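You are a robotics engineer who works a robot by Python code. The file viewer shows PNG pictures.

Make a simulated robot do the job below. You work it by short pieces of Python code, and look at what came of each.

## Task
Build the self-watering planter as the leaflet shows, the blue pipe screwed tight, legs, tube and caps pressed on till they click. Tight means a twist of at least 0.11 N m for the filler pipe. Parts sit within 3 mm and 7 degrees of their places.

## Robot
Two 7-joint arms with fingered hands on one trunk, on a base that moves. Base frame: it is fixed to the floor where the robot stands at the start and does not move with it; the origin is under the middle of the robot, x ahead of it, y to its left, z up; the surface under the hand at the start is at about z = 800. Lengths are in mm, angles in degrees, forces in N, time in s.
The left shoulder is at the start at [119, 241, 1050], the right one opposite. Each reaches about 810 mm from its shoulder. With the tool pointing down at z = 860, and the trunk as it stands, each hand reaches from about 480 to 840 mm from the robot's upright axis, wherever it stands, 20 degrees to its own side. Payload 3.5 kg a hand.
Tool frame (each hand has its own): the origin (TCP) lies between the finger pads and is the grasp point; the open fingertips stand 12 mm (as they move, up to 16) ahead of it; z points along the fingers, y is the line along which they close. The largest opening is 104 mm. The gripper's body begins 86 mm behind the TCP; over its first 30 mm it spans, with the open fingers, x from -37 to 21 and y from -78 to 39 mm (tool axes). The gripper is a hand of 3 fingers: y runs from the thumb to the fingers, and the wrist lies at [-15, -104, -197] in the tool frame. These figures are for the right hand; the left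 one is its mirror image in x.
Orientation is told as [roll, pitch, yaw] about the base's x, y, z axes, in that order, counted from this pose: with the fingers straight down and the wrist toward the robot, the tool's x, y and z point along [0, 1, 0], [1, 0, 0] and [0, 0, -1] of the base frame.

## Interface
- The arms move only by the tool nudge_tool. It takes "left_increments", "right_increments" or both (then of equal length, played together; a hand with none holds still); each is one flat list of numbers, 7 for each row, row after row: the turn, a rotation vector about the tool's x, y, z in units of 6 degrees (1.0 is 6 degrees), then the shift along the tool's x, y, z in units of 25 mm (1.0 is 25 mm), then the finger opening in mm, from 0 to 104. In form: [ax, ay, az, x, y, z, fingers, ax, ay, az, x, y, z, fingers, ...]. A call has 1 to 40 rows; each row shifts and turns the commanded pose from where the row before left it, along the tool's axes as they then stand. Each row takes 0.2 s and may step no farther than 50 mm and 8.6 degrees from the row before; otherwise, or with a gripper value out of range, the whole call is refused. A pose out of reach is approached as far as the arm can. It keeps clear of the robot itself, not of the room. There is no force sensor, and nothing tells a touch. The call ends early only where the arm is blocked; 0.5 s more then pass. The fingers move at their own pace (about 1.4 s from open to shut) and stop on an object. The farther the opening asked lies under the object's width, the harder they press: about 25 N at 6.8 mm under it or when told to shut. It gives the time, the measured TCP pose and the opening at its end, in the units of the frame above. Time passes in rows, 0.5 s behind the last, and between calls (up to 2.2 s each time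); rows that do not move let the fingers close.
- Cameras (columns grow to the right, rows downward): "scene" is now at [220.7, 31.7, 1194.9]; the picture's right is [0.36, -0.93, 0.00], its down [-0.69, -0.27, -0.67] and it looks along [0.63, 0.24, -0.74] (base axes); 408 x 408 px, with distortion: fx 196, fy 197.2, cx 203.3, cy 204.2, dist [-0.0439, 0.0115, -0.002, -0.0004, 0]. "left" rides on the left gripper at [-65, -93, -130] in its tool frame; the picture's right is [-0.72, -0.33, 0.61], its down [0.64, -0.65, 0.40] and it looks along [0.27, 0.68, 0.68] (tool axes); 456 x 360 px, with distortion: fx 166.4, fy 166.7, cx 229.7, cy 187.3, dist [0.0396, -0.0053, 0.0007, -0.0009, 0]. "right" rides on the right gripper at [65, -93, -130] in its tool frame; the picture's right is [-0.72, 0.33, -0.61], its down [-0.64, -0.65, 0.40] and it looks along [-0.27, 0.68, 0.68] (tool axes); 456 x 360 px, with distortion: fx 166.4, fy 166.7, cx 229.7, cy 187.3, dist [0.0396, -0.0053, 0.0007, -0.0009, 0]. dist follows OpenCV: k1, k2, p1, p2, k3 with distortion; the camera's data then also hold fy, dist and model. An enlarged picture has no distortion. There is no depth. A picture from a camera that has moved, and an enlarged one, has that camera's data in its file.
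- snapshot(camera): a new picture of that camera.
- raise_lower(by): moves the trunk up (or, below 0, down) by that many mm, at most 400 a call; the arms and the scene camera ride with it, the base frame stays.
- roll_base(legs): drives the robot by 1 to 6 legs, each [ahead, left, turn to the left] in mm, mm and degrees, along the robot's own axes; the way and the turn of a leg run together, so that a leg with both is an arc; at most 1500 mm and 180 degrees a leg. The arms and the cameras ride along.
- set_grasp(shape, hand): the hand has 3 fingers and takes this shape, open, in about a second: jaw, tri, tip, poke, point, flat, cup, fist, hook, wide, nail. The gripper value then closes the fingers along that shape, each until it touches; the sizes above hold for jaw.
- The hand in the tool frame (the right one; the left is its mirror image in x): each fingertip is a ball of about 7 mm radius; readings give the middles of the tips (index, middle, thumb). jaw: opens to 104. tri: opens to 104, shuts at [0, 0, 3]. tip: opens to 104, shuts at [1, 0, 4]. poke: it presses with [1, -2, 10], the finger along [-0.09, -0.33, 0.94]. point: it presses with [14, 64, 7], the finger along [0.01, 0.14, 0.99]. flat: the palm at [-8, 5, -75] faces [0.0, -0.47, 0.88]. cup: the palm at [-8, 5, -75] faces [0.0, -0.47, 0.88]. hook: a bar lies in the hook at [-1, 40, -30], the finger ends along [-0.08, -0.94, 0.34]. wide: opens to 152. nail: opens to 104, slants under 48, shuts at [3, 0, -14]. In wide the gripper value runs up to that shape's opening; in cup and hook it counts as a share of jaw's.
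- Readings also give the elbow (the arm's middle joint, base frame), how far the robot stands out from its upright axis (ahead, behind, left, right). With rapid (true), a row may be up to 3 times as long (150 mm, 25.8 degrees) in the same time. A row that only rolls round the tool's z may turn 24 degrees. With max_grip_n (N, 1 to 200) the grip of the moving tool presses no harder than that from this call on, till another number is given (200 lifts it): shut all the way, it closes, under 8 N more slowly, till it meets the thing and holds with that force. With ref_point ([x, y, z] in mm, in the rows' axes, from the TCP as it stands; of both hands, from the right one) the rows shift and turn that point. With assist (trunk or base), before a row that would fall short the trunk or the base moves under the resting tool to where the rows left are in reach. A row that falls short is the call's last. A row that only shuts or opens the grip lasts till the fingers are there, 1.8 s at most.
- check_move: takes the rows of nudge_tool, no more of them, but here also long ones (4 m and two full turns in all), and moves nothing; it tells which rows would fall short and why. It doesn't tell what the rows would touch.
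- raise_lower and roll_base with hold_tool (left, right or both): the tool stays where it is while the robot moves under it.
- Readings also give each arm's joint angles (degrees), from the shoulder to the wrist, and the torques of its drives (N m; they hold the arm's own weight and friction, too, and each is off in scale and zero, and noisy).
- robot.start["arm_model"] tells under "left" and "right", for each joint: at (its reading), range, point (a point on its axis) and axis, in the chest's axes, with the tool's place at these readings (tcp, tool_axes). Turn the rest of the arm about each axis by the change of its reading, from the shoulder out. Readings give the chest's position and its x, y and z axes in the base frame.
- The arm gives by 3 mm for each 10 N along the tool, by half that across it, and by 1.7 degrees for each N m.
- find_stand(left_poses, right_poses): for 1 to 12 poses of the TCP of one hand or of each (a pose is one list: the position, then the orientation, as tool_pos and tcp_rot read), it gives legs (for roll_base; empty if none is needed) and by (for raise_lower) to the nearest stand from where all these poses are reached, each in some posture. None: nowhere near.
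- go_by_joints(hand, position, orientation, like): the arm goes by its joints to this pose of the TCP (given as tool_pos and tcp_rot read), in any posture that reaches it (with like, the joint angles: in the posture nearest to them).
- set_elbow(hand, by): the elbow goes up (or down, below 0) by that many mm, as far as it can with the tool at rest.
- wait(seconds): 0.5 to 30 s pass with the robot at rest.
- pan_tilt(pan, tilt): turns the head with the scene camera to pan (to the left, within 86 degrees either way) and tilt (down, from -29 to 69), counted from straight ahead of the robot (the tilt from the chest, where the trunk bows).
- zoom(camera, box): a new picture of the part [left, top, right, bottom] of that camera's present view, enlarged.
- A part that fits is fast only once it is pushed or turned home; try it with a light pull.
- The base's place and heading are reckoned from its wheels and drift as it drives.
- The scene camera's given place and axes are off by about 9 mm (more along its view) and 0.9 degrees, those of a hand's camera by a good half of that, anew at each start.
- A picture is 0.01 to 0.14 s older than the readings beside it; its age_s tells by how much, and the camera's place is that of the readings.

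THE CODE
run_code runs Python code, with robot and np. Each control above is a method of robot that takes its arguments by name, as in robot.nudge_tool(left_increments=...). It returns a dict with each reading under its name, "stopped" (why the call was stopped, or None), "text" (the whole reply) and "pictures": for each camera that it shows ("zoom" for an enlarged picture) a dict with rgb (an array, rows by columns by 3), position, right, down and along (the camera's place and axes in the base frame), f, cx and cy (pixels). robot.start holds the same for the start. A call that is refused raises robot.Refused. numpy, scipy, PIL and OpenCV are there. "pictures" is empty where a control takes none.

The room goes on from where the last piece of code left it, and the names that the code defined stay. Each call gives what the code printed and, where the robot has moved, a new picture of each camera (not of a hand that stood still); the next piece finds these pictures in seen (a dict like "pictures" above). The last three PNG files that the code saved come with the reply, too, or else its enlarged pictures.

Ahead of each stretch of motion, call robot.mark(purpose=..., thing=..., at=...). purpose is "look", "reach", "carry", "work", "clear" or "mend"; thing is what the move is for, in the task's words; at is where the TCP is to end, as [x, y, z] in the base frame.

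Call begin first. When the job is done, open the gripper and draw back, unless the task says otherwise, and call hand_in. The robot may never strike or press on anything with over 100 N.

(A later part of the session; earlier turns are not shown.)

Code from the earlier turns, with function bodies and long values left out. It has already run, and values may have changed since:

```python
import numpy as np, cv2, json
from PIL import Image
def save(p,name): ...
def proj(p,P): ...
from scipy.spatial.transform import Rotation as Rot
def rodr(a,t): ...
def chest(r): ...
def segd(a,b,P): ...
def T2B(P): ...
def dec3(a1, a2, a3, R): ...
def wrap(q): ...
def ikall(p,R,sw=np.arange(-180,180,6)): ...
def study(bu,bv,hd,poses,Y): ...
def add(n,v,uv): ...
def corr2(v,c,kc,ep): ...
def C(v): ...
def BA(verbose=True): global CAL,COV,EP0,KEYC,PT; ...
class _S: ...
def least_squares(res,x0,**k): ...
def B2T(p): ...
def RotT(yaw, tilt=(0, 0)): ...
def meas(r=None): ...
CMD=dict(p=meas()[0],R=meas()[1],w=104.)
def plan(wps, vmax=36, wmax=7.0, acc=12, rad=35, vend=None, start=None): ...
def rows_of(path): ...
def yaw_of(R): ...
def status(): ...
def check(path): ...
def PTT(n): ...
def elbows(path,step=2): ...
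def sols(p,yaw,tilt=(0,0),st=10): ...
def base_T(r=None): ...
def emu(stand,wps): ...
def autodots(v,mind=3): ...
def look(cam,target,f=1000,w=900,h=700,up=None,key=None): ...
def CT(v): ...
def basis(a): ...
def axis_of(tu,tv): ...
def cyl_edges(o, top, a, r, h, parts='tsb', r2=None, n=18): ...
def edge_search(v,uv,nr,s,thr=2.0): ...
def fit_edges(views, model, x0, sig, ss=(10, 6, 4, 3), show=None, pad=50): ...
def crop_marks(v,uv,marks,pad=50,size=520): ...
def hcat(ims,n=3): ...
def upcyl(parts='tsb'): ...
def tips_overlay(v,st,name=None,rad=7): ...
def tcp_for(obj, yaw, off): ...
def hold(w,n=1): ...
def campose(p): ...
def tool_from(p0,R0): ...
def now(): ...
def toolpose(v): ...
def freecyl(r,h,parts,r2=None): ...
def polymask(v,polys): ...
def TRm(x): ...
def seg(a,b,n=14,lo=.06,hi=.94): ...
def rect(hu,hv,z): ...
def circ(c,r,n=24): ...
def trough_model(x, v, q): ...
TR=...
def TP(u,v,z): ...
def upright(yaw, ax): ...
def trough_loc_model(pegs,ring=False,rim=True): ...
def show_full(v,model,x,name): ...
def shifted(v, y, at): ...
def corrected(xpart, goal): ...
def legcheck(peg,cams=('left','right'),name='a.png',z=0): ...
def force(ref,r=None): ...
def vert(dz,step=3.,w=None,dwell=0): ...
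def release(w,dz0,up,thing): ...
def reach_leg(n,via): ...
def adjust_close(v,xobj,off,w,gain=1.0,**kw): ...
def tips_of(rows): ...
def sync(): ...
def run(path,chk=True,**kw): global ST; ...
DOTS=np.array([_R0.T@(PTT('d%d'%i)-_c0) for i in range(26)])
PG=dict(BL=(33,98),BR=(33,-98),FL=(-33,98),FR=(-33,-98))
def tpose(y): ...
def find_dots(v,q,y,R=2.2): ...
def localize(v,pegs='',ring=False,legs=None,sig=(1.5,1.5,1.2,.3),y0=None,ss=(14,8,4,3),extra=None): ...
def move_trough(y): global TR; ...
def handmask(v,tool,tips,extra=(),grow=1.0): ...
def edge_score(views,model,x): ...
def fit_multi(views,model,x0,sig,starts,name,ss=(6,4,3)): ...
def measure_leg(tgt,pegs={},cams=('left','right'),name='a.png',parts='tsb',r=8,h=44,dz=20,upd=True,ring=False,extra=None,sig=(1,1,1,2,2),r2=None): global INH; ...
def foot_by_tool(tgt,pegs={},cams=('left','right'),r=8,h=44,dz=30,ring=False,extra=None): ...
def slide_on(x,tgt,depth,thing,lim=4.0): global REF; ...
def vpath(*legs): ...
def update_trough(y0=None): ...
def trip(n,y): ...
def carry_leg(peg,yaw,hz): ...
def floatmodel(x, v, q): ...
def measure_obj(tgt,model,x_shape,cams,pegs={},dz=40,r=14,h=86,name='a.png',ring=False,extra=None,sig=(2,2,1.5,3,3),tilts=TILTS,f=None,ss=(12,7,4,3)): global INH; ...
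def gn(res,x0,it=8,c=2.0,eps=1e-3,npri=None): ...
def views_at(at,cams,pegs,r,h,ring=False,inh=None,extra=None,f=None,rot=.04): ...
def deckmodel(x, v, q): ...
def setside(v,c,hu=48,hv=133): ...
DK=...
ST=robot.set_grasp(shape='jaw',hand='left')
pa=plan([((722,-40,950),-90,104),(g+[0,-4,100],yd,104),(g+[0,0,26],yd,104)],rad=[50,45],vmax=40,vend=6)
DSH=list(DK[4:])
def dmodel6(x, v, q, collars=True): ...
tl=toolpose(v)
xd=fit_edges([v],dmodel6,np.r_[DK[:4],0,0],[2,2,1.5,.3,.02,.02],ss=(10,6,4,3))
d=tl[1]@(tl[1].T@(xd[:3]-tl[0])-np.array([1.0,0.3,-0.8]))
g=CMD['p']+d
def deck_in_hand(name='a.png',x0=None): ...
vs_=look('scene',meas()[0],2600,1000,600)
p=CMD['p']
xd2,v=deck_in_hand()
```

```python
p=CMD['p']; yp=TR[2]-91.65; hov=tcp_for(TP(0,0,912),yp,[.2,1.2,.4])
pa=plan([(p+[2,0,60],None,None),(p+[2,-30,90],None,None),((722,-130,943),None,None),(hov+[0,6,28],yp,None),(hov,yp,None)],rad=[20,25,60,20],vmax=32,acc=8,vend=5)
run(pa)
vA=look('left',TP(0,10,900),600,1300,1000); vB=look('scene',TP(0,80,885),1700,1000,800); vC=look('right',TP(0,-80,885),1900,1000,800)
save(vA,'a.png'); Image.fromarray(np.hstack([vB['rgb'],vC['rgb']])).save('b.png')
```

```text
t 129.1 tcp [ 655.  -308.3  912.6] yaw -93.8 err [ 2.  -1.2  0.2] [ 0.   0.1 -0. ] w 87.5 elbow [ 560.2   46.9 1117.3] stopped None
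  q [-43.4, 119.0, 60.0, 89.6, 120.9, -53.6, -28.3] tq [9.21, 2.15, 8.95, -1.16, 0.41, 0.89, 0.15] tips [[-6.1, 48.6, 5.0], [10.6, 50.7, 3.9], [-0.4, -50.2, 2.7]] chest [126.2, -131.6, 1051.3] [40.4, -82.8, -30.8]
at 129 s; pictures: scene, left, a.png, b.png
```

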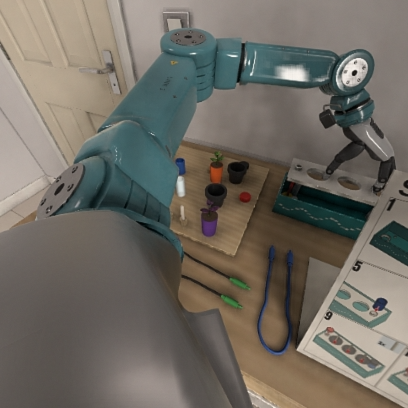

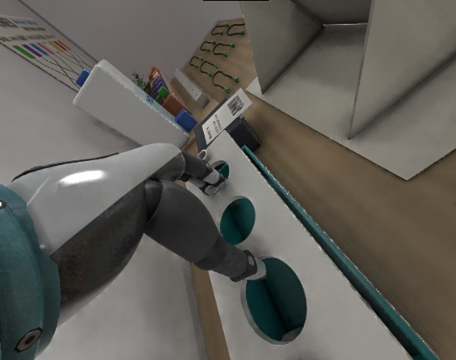

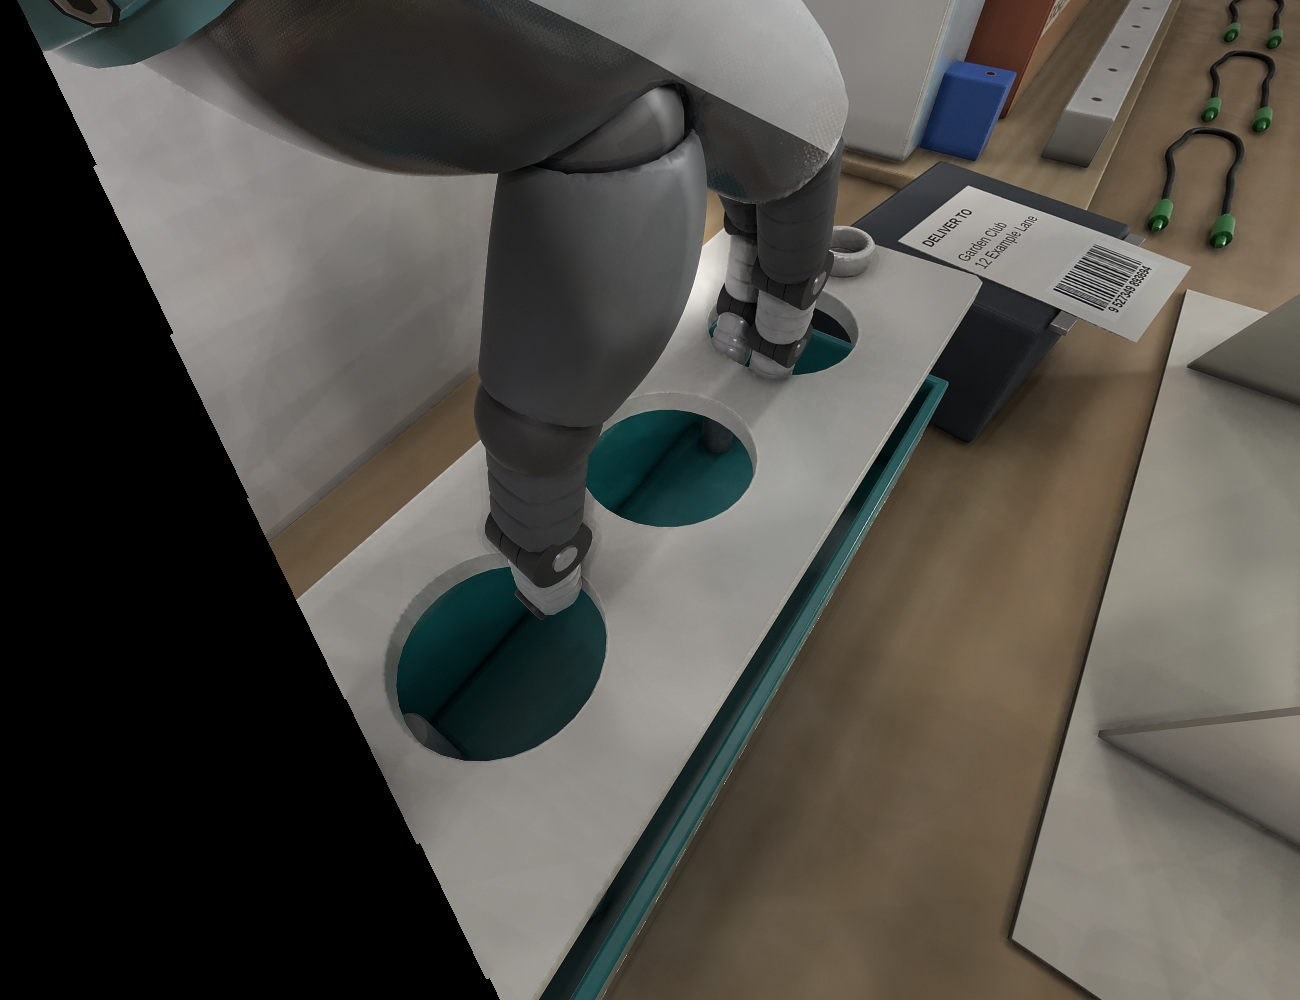

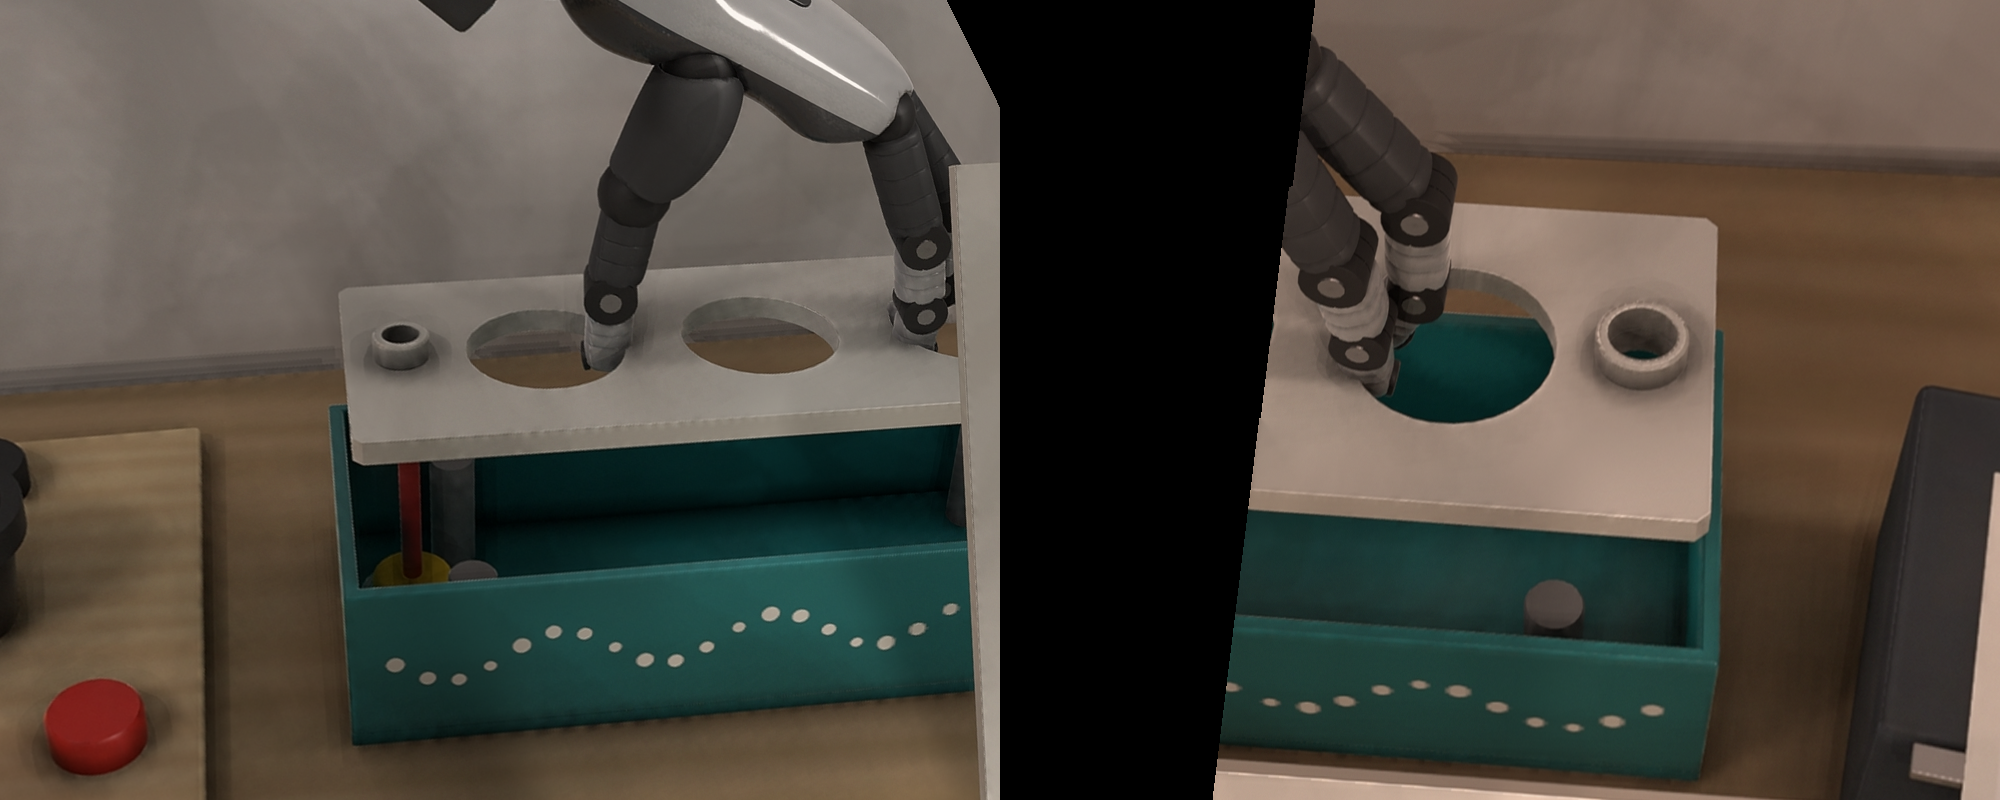

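```python
def convmask(v,P,grow=3):
    uv=proj(CT(v),P); ok=(P-CT(v)['position'])@CT(v)['along']>10; m=np.zeros(v['rgb'].shape[:2],np.uint8)
    cv2.fillConvexPoly(m,cv2.convexHull(np.clip(uv[ok],-8000,8000).astype(np.int32)),1); return cv2.dilate(m,np.ones((2*grow+1,)*2,np.uint8))>0
LEAFP=np.array([[305,-257,800],[456,-259,1066],[456,-680,1066],[305,-680,800.]])
def leafmask(v):
    if v['cam']=='left': return np.zeros(v['rgb'].shape[:2],bool)
    P=np.array([LEAFP[0]+(LEAFP[1]-LEAFP[0])*s+(LEAFP[2]-LEAFP[1])*t for s in np.linspace(0,1,8) for t in np.linspace(0,1,12)]); q=CT(v)
    P=P[(P-q['position'])@q['along']>0.4*np.linalg.norm(P-q['position'],axis=1)]
    return convmask(v,P,8) if len(P)>3 else np.zeros(v['rgb'].shape[:2],bool)
FIX=[None]
def joint(views,model,x0,sig,occl,name='a.png',ss=(10,6,4,3),legs=(),full=False,fix=None,pad=50,csig=1.1):
    x0=np.array(x0,float); n=len(x0); nv=len(views); Q=[CT(v) for v in views]; base=trough_loc_model(''); fix=fix or FIX[0]
    z0=np.r_[x0,0,np.concatenate([[.6,0,0] if v['cam']=='left' else [0,0,0] for v in views])]; sg=np.r_[sig,.12,np.concatenate([[.6,.6,.4] if v['cam']=='scene' else [csig]*3 for v in views])]; z=z0.copy()
    tl=next((toolpose(v) for v in views if v['cam']=='left'),None) or now()
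    def tpts(z,k):
        y=np.r_[z[n+1+3*k:n+4+3*k],z[n]]; P,Tn=base(y,views[k],Q[k]); Rz,c=tpose(y); E=[(P,Tn)]
        for nm in legs: E.append(cyl_edges(Q[k]['position'],Rz@np.array(PG[nm]+(850.3,))+c,np.array([0,0,1.]),8,40,'ts',n=10))
        if fix: E+=fix(Rz,c,Q[k]['position'])
        return np.vstack([e[0] for e in E]),np.vstack([e[1] for e in E]),DOTS@Rz.T+c,y
    def opts(z,k):
        P,Tn=model(z[:n],views[k],Q[k]); return P+z[n+1+3*k:n+4+3*k],Tn
    HM=[handmask(v,tl,ST['left_fingertips'])|leafmask(v) for v in views]; HM2=[handmask(v,tl,ST['left_fingertips'],grow=1.15)|leafmask(v) for v in views]
    for s in ss:
        D=[]
        for k,(v,q) in enumerate(zip(views,Q)):
            d=[]; om=HM2[k].copy()
            for P in occl(z[:n]): om|=convmask(v,P+z[n+1+3*k:n+4+3*k],s//2+2)
            tp=tpts(z,k)
            for (P,Tn),mk in((opts(z,k),HM[k]|v.get('omask',False)),(tp[:2],om)):
                v['mask']=mk; uv=proj(q,P); t=proj(q,P+.05*Tn)-uv; t/=np.linalg.norm(t,axis=1)[:,None]; nr=np.c_[-t[:,1],t[:,0]]
                off,ok=edge_search(v,np.clip(uv,-99,9999),nr,s); ok&=((P-q['position'])@q['along']>30); d.append((uv+off[:,None]*nr,nr,ok))
            dd=find_dots(v,q,tp[3]); d.append(([i for i,b in dd],np.array([b for i,b in dd]).reshape(-1,2))); D.append(d)
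        def res(y):
            r=[(y-z0)/sg]
            for k,q in enumerate(Q):
                tp=tpts(y,k)
                for P,(m,nr,ok),sd in((opts(y,k)[0],D[k][0],1.0),(tp[0],D[k][1],1.5)): r.append((((proj(q,P)-m)*nr).sum(1)/sd)[ok])
                r.append(((proj(q,tp[2][D[k][2][0]])-D[k][2][1])/.7).ravel())
            return np.concatenate(r)
        so=gn(res,z,it=3,c=.7); z=so.x
    sd=np.sqrt(np.diag(np.linalg.inv(so.jac.T@so.jac))); ims=[]
    for k,(v,q) in enumerate(zip(views,Q)):
        uv=proj(q,opts(z,k)[0]); tp=tpts(z,k); mk=[(uv[~D[k][0][2]],(90,90,255)),(uv[D[k][0][2]],(255,255,0)),(proj(q,tp[0])[D[k][1][2]],(0,255,255)),(proj(q,tp[2][D[k][2][0]]),(255,0,0))]
        H,W=v['rgb'].shape[:2]; ims.append(crop_marks(v,np.array([[0,0],[W,H]]) if full else uv,mk,0 if full else pad,1500//max(nv,2) if not full else 660))
    if name: Image.fromarray(np.hstack(ims)).save(name)
    with np.printoptions(precision=2): print('joint',z[:n],'sd',sd[:n],'\n  troughyaw %.2f'%z[n],'cams',z[n+1:].reshape(-1,3).tolist() and z[n+1:],'med %.2f'%np.median(np.abs(so.fun[len(z):])),[(int(d[0][2].sum()),int(d[1][2].sum()),len(d[2][0])) for d in D])
    k=[v['cam'] for v in views].index('left') if 'left' in [v['cam'] for v in views] else None
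    tool=(tl[0]-z[n+1+3*k:n+4+3*k],tl[1]) if k is not None else tl
    return z[:n],tool,z[n:]
def deckR(x): return Rot.from_rotvec(np.radians([x[4],x[5],0])).as_matrix()@rodr(np.array([0,0,1.]),np.radians(x[3]))
def deckocc(x): return [np.array([[a*49.2,b*134*t,c] for a in(-1,1) for b in(-1,1) for t in(0,.3,.6,1) for c in(0,-8)])@deckR(x).T+x[:3]]
for v in(vA,vB,vC): setside(v,TP(0,0,912),49,134)
tl=toolpose(vA); x0=np.r_[tl[0]+tl[1]@np.array([.2,1.2,.4]),yaw_of(tl[1])+91.65,-.6,-1.3]
xd,tool,zz=joint([vA,vB,vC],dmodel6,x0,[2,2,2,1,2,2],deckocc,full=True)
def deckreport(x):
    R0,c0=TRm(TR); print('deck in trough',R0.T@(x[:3]-c0),'yaw',x[3]-TR[2],'tilt',x[4:6],'hole bottom',R0.T@(x[:3]+deckR(x)@np.array([0,115.7,-8])-c0),'tool-cmd',tool[0]-CMD['p'])
deckreport(xd)
```

```text
joint [ 654.88 -307.86  912.44   -2.61   -0.29    1.26] sd [0.07 0.06 0.1  0.03 0.03 0.05] 
  troughyaw -0.02 cams [-0.11  0.74  0.72 -0.1   0.04  0.3   1.31 -0.31 -1.35] med 0.39 [(191, 58, 0), (182, 63, 17), (116, 50, 12)]
deck in trough [  1.7   0.5 912.4] yaw -0.5364528782784963 tilt [-0.3  1.3] hole bottom [  2.6 116.2 903.7] tool-cmd [ 1.8 -0.6  0.1]
at 129 s; pictures: a.png
```

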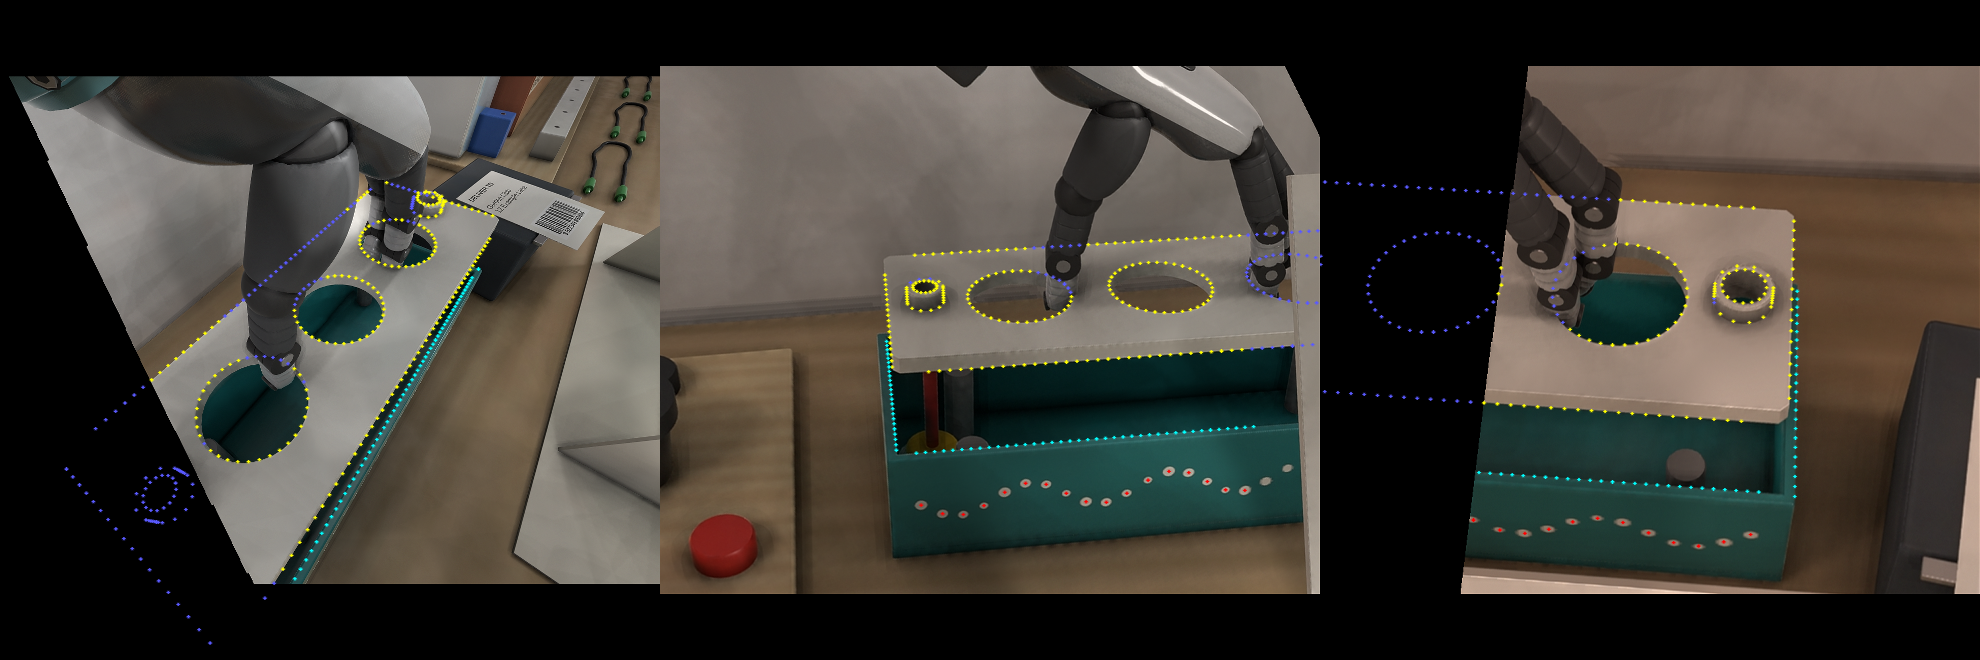

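```python
def deck_goal(x,z,dv=0):
    Rg=TRm(TR)[0]; D=Rg@deckR(x).T; return TP(0,dv,z)+D@(CMD['p']-x[:3]),D@CMD['R']
def measure_deck(z,x0=None):
    global tool
    vA=look('left',TP(0,10,z-12),600,1300,1000); vB=look('scene',TP(0,80,z-20),1700,1000,800); vC=look('right',TP(0,-80,z-20),1900,1000,800)
    for v in(vA,vB,vC): setside(v,TP(0,0,z),49,134)
    x0=np.r_[TP(0,0,z),TR[2],0,0] if x0 is None else x0
    x,tool,zz=joint([vA,vB,vC],dmodel6,x0,[2,2,2,.7,1,1],deckocc,full=True,ss=(8,5,3,3)); deckreport(x); return x,(vA,vB,vC)
REF=ST; p1,R1=deck_goal(xd,895,-.2)
run(plan([(p1+[0,0,9],R1,None),(p1,None,None)],vmax=5,acc=5,vend=3,rad=3)); print(force(REF))
xd,VV=measure_deck(895); save(VV[1],'b.png')
```

```text
t 130.4 tcp [ 652.2 -310.4  894.2] yaw -93.4 err [ 1.  -2.5 -0.7] [ 0.   0.  -0.2] w 87.5 elbow [ 562.2   51.9 1112. ] stopped None
  q [-44.0, 118.7, 58.3, 92.2, 117.8, -50.0, -26.3] tq [8.59, 2.73, 8.86, -1.12, 0.34, 0.91, 0.14] tips [[-6.1, 48.6, 5.0], [10.6, 50.7, 3.9], [-0.4, -50.2, 2.7]] chest [126.2, -131.7, 1051.3] [40.4, -82.8, -30.8]
[-0.1  1.1  1.4]
joint [ 652.54 -309.17  894.36   -2.09   -0.01   -0.16] sd [0.07 0.05 0.1  0.03 0.03 0.05] 
  troughyaw 0.01 cams [ 0.2  -1.39 -0.31 -0.39  0.04  0.53  1.05 -0.23 -0.94] med 0.42 [(187, 58, 0), (182, 63, 17), (122, 50, 12)]
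deck in trough [ -0.6  -0.9 894.4] yaw -0.022365740216328867 tilt [-0.  -0.2] hole bottom [ -0.5 114.8 886.4] tool-cmd [ 1.1 -1.4 -0.6]
at 130 s; pictures: scene, left, a.png, b.png
```

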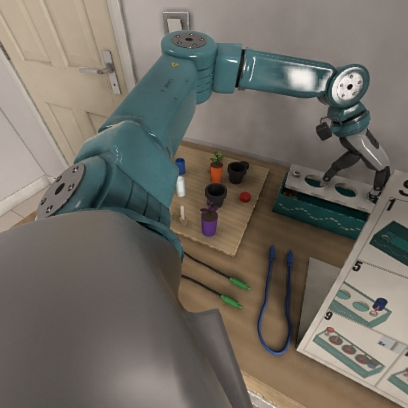

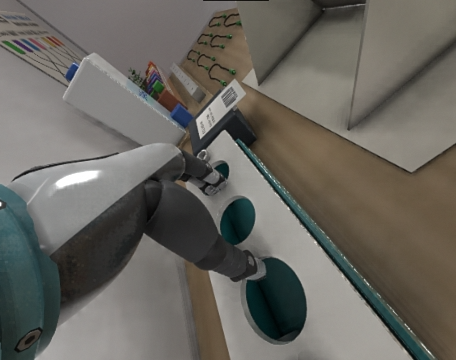

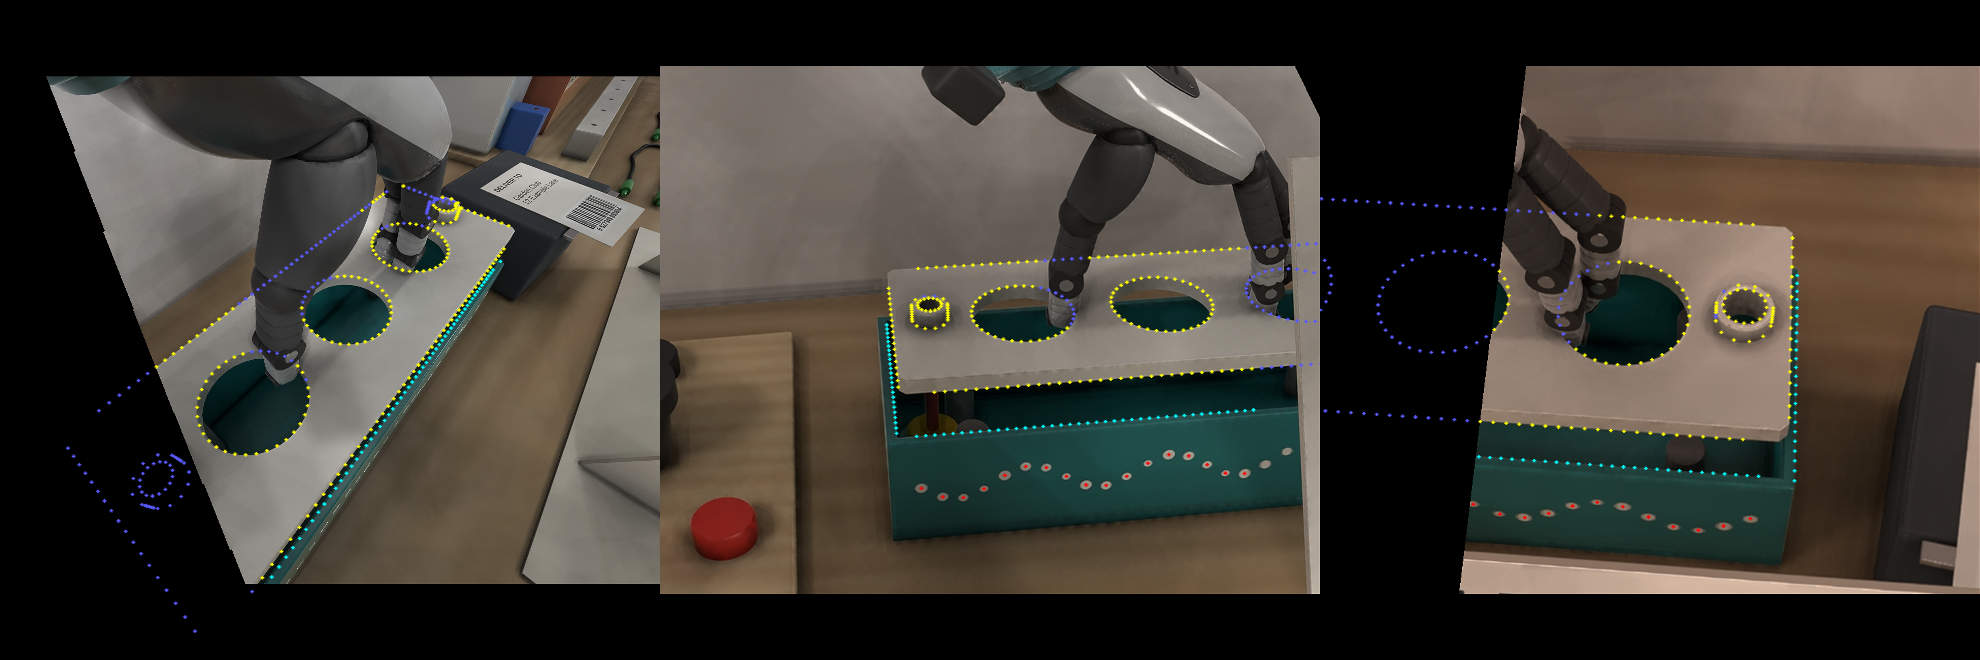

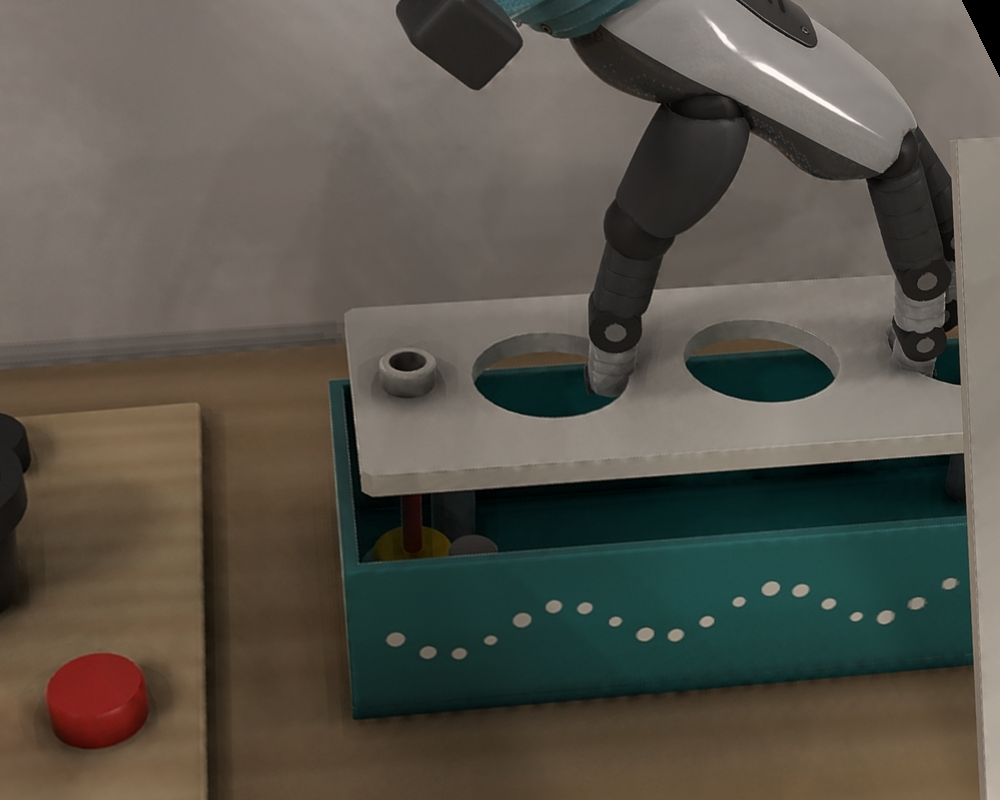

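```python
p1,R1=deck_goal(xd,872.5)
run(plan([(p1+[0,0,14],R1,None),(p1,None,None)],vmax=6,acc=5,vend=3,rad=3)); print(force(REF))
xd,VV=measure_deck(872.5)
```

```text
t 131.8 tcp [ 653.6 -307.6  873.4] yaw -93.5 err [ 1.8 -0.7  0.3] [ 0.  -0.1 -0.3] w 87.5 elbow [ 566.6   51.  1108.9] stopped None
  q [-46.3, 118.3, 57.3, 92.5, 117.3, -47.2, -27.5] tq [8.5, 2.68, 9.11, -1.5, 0.51, 0.87, 0.06] tips [[-6.1, 48.6, 5.0], [10.6, 50.7, 3.9], [-0.4, -50.2, 2.7]] chest [126.2, -131.6, 1051.3] [40.4, -82.8, -30.8]
[-0.   0.7  0.9]
joint [ 654.5  -307.01  872.24   -2.09    0.03   -0.14] sd [0.07 0.06 0.09 0.03 0.04 0.05] 
  troughyaw 0.01 cams [ 0.14  0.72  0.12 -0.16  0.1   0.29  0.71 -0.21 -0.79] med 0.35 [(187, 49, 0), (181, 40, 17), (122, 50, 12)]
deck in trough [  1.3   1.4 872.2] yaw -0.016082530002532458 tilt [ 0.  -0.1] hole bottom [  1.4 117.1 864.3] tool-cmd [ 2.6 -0.  -0.9]
at 132 s; pictures: scene, left, a.png
```

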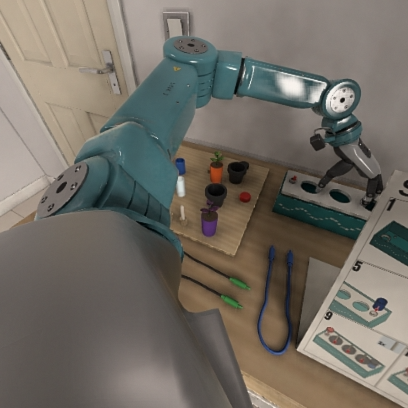

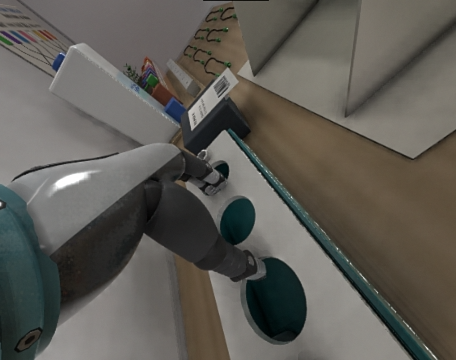

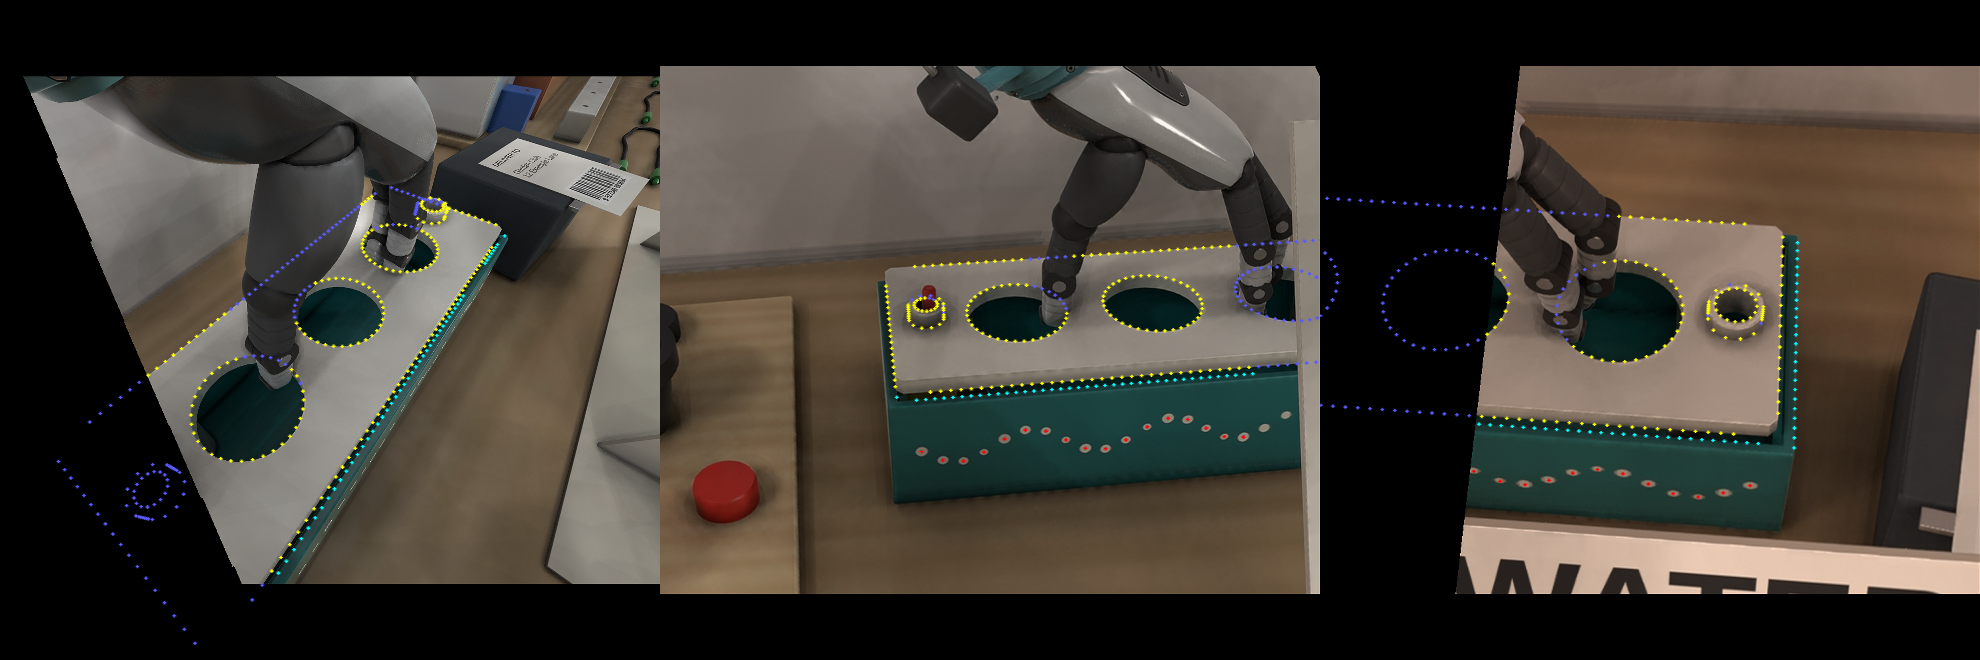

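```python
p1,R1=deck_goal(xd,867); p=CMD['p']; w=CMD['w']
run([(np.r_[p1[:2],p[2]-.3],R1,w),(np.r_[p1[:2],p[2]-1.2],R1,w),(p1+[0,0,2.2],R1,w),(p1,R1,w)]); print(force(REF))
xd,VV=measure_deck(867)
```

```text
t 133.1 tcp [ 652.9 -309.1  869.2] yaw -93.4 err [ 2.4 -0.8  1.4] [-0.1 -0.3 -0.2] w 88.6 elbow [ 565.9   51.5 1104.9] stopped None
  q [-46.6, 118.4, 57.0, 93.0, 117.0, -46.3, -27.1] tq [8.56, 1.94, 8.36, -1.13, 0.27, 0.53, 0.08] tips [[-6.1, 50.4, 5.3], [12.8, 50.8, 4.2], [-0.8, -50.1, 3.7]] chest [126.2, -131.7, 1051.3] [40.4, -82.8, -30.8]
[-0.  -1.3  1. ]
joint [ 650.83 -308.73  868.26   -1.24   -0.1     2.38] sd [0.19 0.07 0.2  0.03 0.03 0.05] 
  troughyaw -0.02 cams [ 1.16 -0.17  0.09  0.09 -0.    0.16  0.81 -0.31 -0.46] med 0.41 [(185, 11, 0), (183, 18, 17), (125, 39, 12)]
deck in trough [ -2.3  -0.5 868.3] yaw 0.8291652827417146 tilt [-0.1  2.4] hole bottom [ -4.3 115.2 860. ] tool-cmd [ 0.4 -0.4  0.4]
at 133 s; pictures: scene, left, a.png
```

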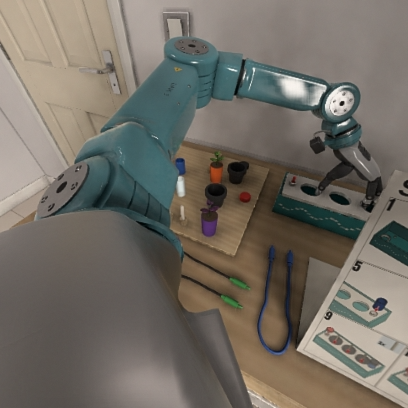

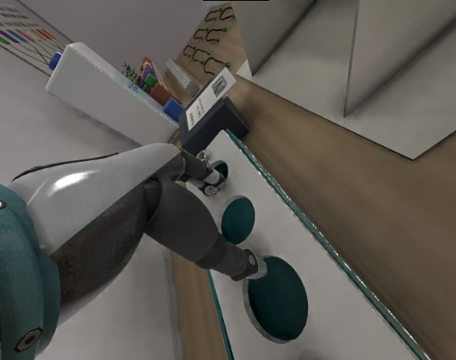

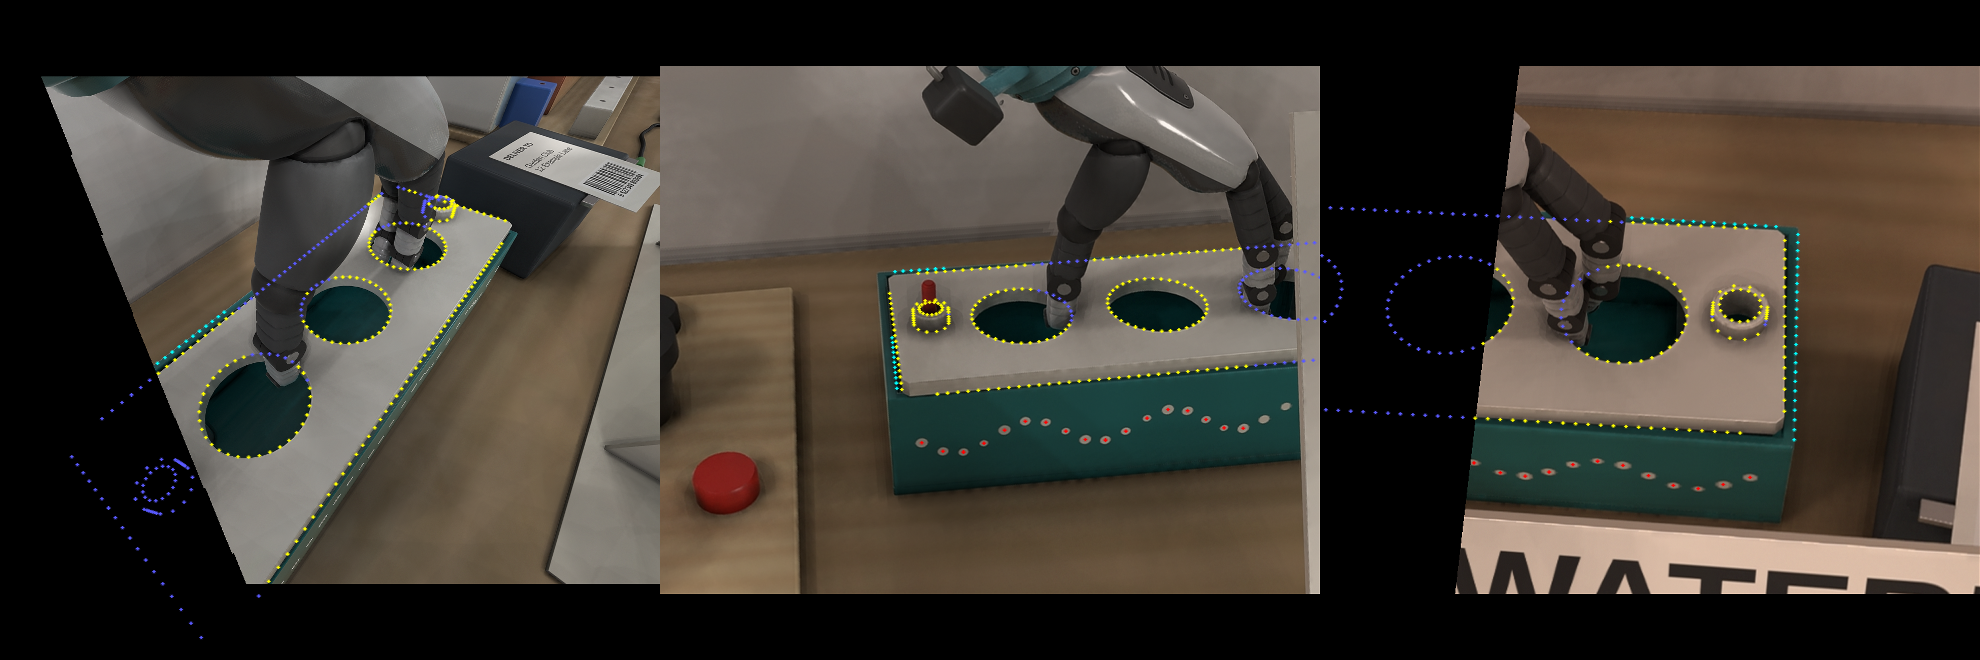

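```python
robot.mark(purpose='mend',thing='deck',at=list(T2B(CMD['p']+[2.5,0,0])))
p=CMD['p']; R=CMD['R']; Rz=lambda a: rodr(np.array([0,0,1.]),np.radians(a))
run([(p+[1,.1,.3],Rz(-.2)@R,w),(p+[2,.3,.3],Rz(-.45)@R,w),(p+[2.6,.4,0],Rz(-.6)@R,w)]); print(force(REF))
xd,VV=measure_deck(867,np.r_[TP(-.5,0,868),TR[2]+.2,0,1.2])
Image.fromarray(np.hstack([VV[1]['rgb'],VV[2]['rgb']])).save('b.png')
```

```text
t 134.1 tcp [ 653.8 -310.4  868.2] yaw -94.0 err [ 0.8 -2.5  0.4] [ 0.1 -0.2 -0.2] w 88.8 elbow [ 565.4   47.3 1105.1] stopped None
  q [-47.1, 118.7, 57.4, 92.0, 117.8, -46.8, -28.4] tq [9.23, 2.55, 9.22, -1.56, 0.5, 0.74, 0.05] tips [[-6.1, 48.3, 4.1], [12.8, 50.8, 4.2], [0.3, -50.2, 3.4]] chest [126.2, -131.6, 1051.3] [40.4, -82.8, -30.8]
[ 0.1 -0.5 -0.6]
joint [ 652.54 -308.95  867.58   -2.03    0.31   -1.16] sd [0.2  0.07 0.19 0.03 0.04 0.06] 
  troughyaw -0.07 cams [ 0.5  -0.39  0.16  0.12 -0.08  0.06  0.55 -0.34 -0.07] med 0.41 [(158, 1, 0), (180, 23, 17), (102, 24, 12)]
deck in trough [ -0.6  -0.6 867.6] yaw 0.03779729536953402 tilt [ 0.3 -1.2] hole bottom [ -0.5 115.1 860.3] tool-cmd [ 0.5 -1.9 -1.4]
at 134 s; pictures: scene, a.png, b.png
```

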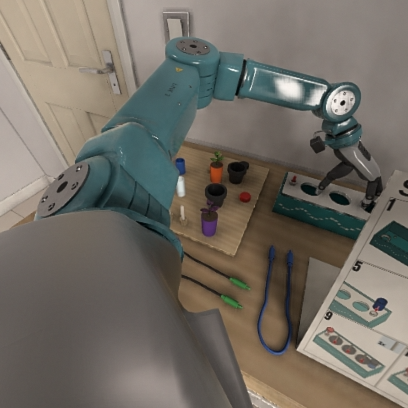

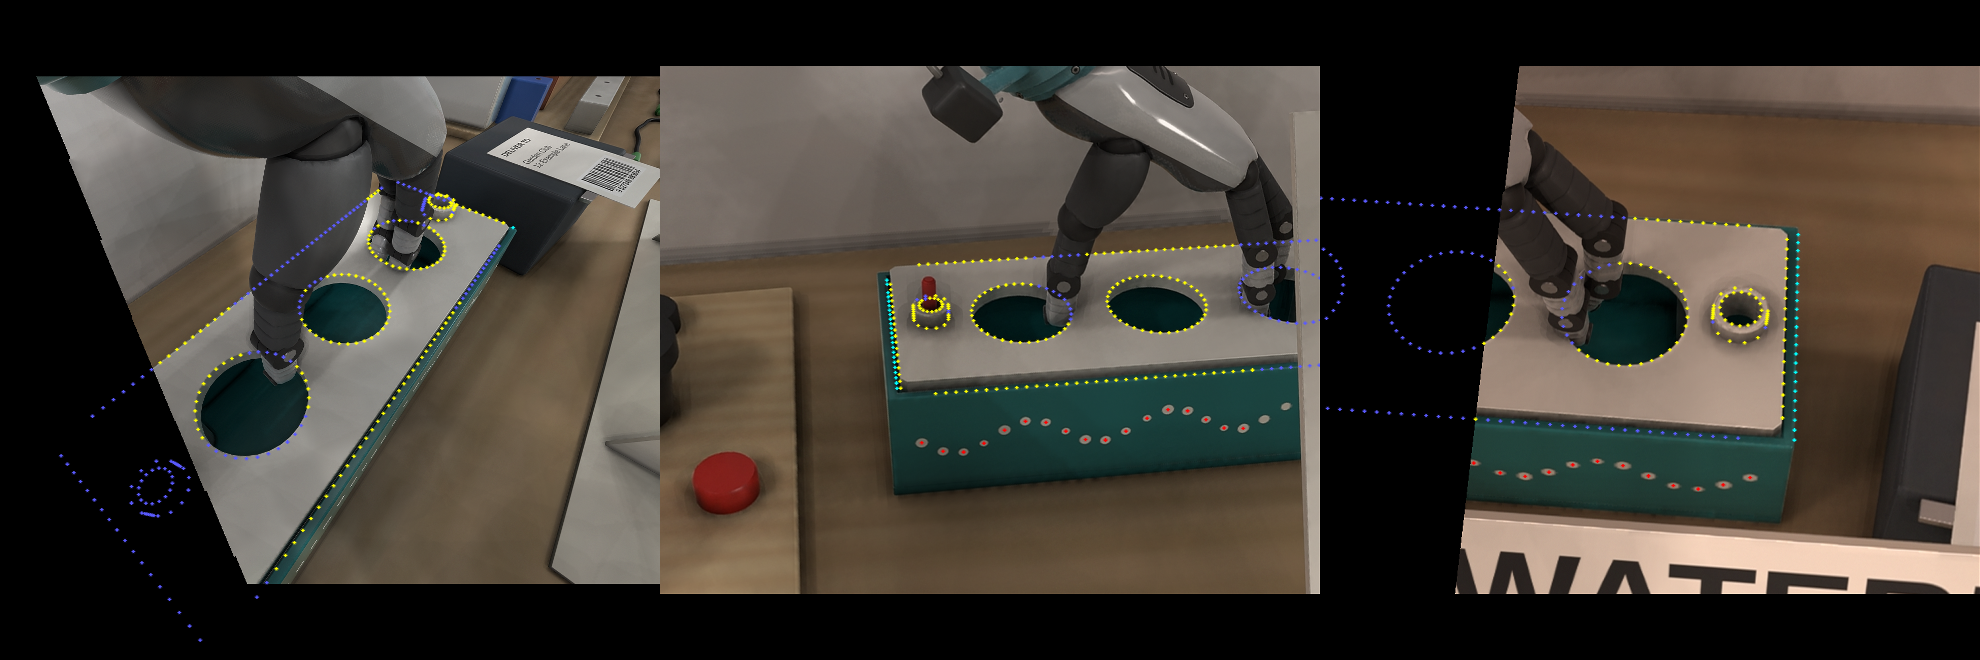

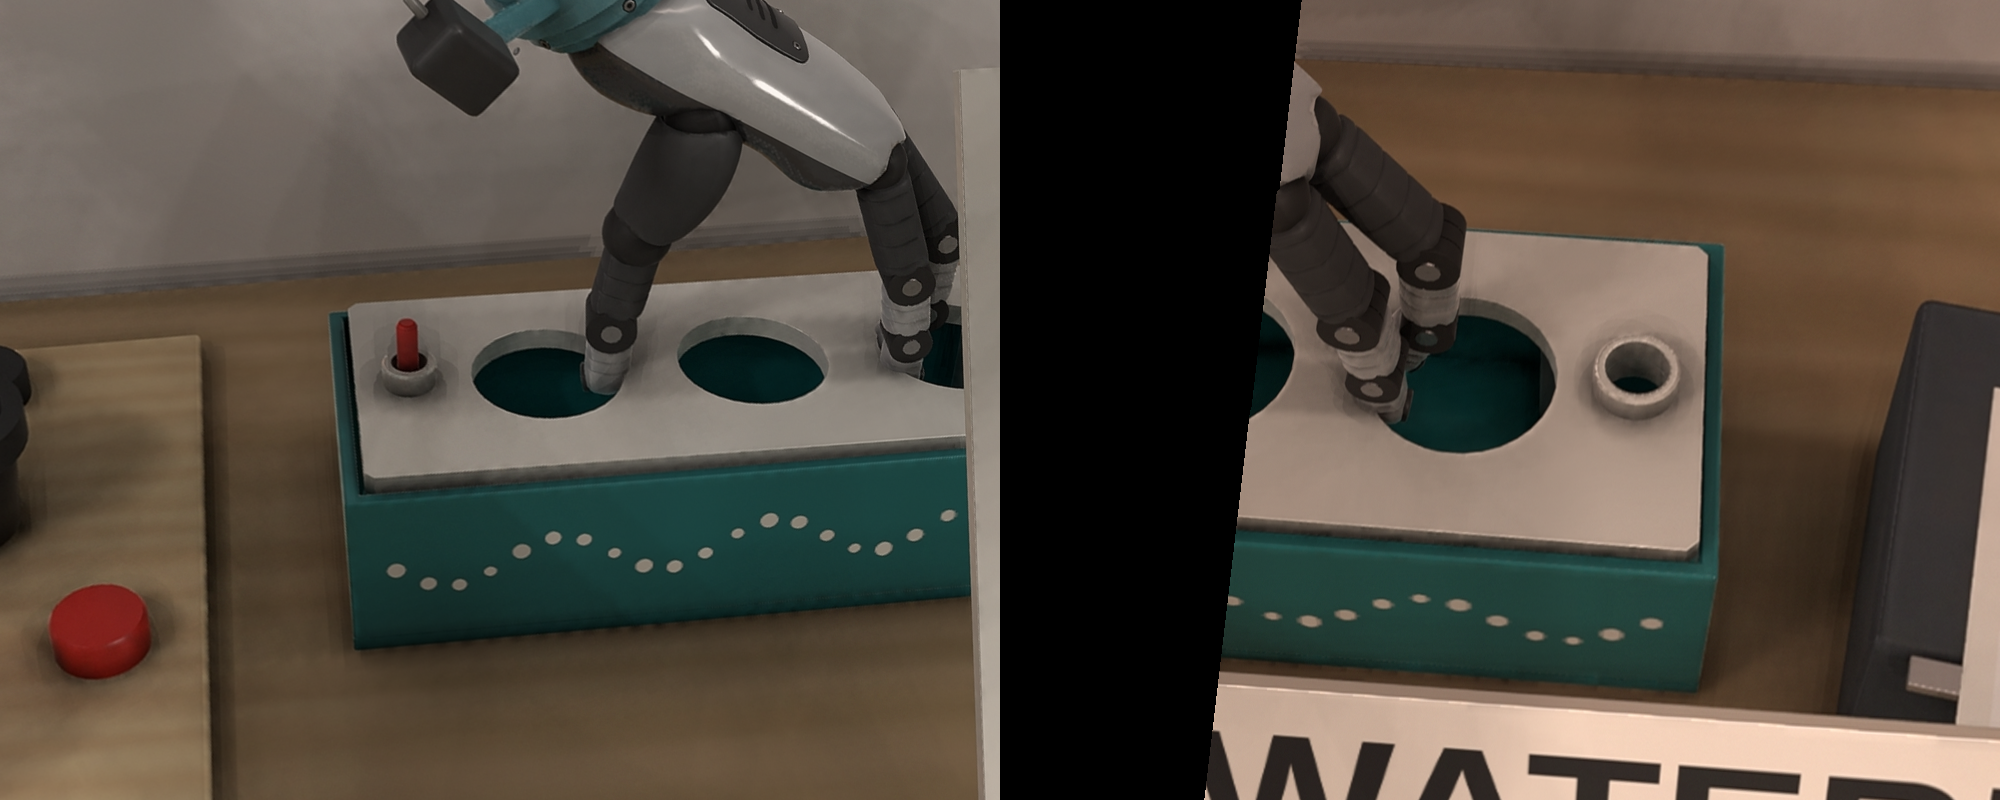

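```python
robot.mark(purpose='carry',thing='deck',at=list(T2B(CMD['p']-[0,0,10])))
run(vert(-11.5,2.9)); print(force(REF))
_dm=dmodel6
def measure_deck2(z):
    global tool
    vA=look('left',TP(0,10,z-12),600,1300,1000); vB=look('scene',TP(0,80,z-20),1700,1000,800); vC=look('right',TP(0,-80,z-20),1900,1000,800)
    def m(x,v,q):
        v['side']=[False]*4; P,Tn=dmodel6(x,v,q); return P[136:],Tn[136:]
    x,tool,zz=joint([vA,vB,vC],m,np.r_[TP(0,0,z),TR[2],0,0],[2,2,2,.7,1,1],lambda x:[],full=True,ss=(8,5,3,3)); deckreport(x); return x,(vA,vB,vC)
xd,VV=measure_deck2(858.3)
```

```text
t 135.2 tcp [ 654.7 -309.2  858.3] yaw -93.9 err [ 1.7 -1.3  2. ] [-0.2 -0.3 -0.1] w 87.3 elbow [ 565.6   48.3 1101. ] stopped None
  q [-48.3, 118.8, 57.0, 91.9, 117.7, -45.3, -29.0] tq [7.86, 2.49, 7.67, -0.71, 0.22, 0.68, 0.06] tips [[-6.1, 48.3, 4.1], [10.8, 50.9, 3.3], [0.3, -50.2, 3.4]] chest [126.0, -131.5, 1051.4] [40.4, -82.8, -30.8]
[-0.   0.7  3.6]
joint [ 653.88 -309.08  858.24   -2.21   -0.03   -0.2 ] sd [0.07 0.06 0.09 0.04 0.05 0.13] 
  troughyaw -0.05 cams [ 0.65  0.53 -0.15 -0.07  0.08  0.18  0.29 -0.29  0.56] med 0.25 [(115, 82, 0), (102, 98, 17), (76, 66, 12)]
deck in trough [  0.8  -0.7 858.2] yaw -0.1377168197219354 tilt [-0.  -0.2] hole bottom [  1.1 115.  850.2] tool-cmd [ 1.  -1.3  1.1]
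at 135 s; pictures: scene, left, a.png
```

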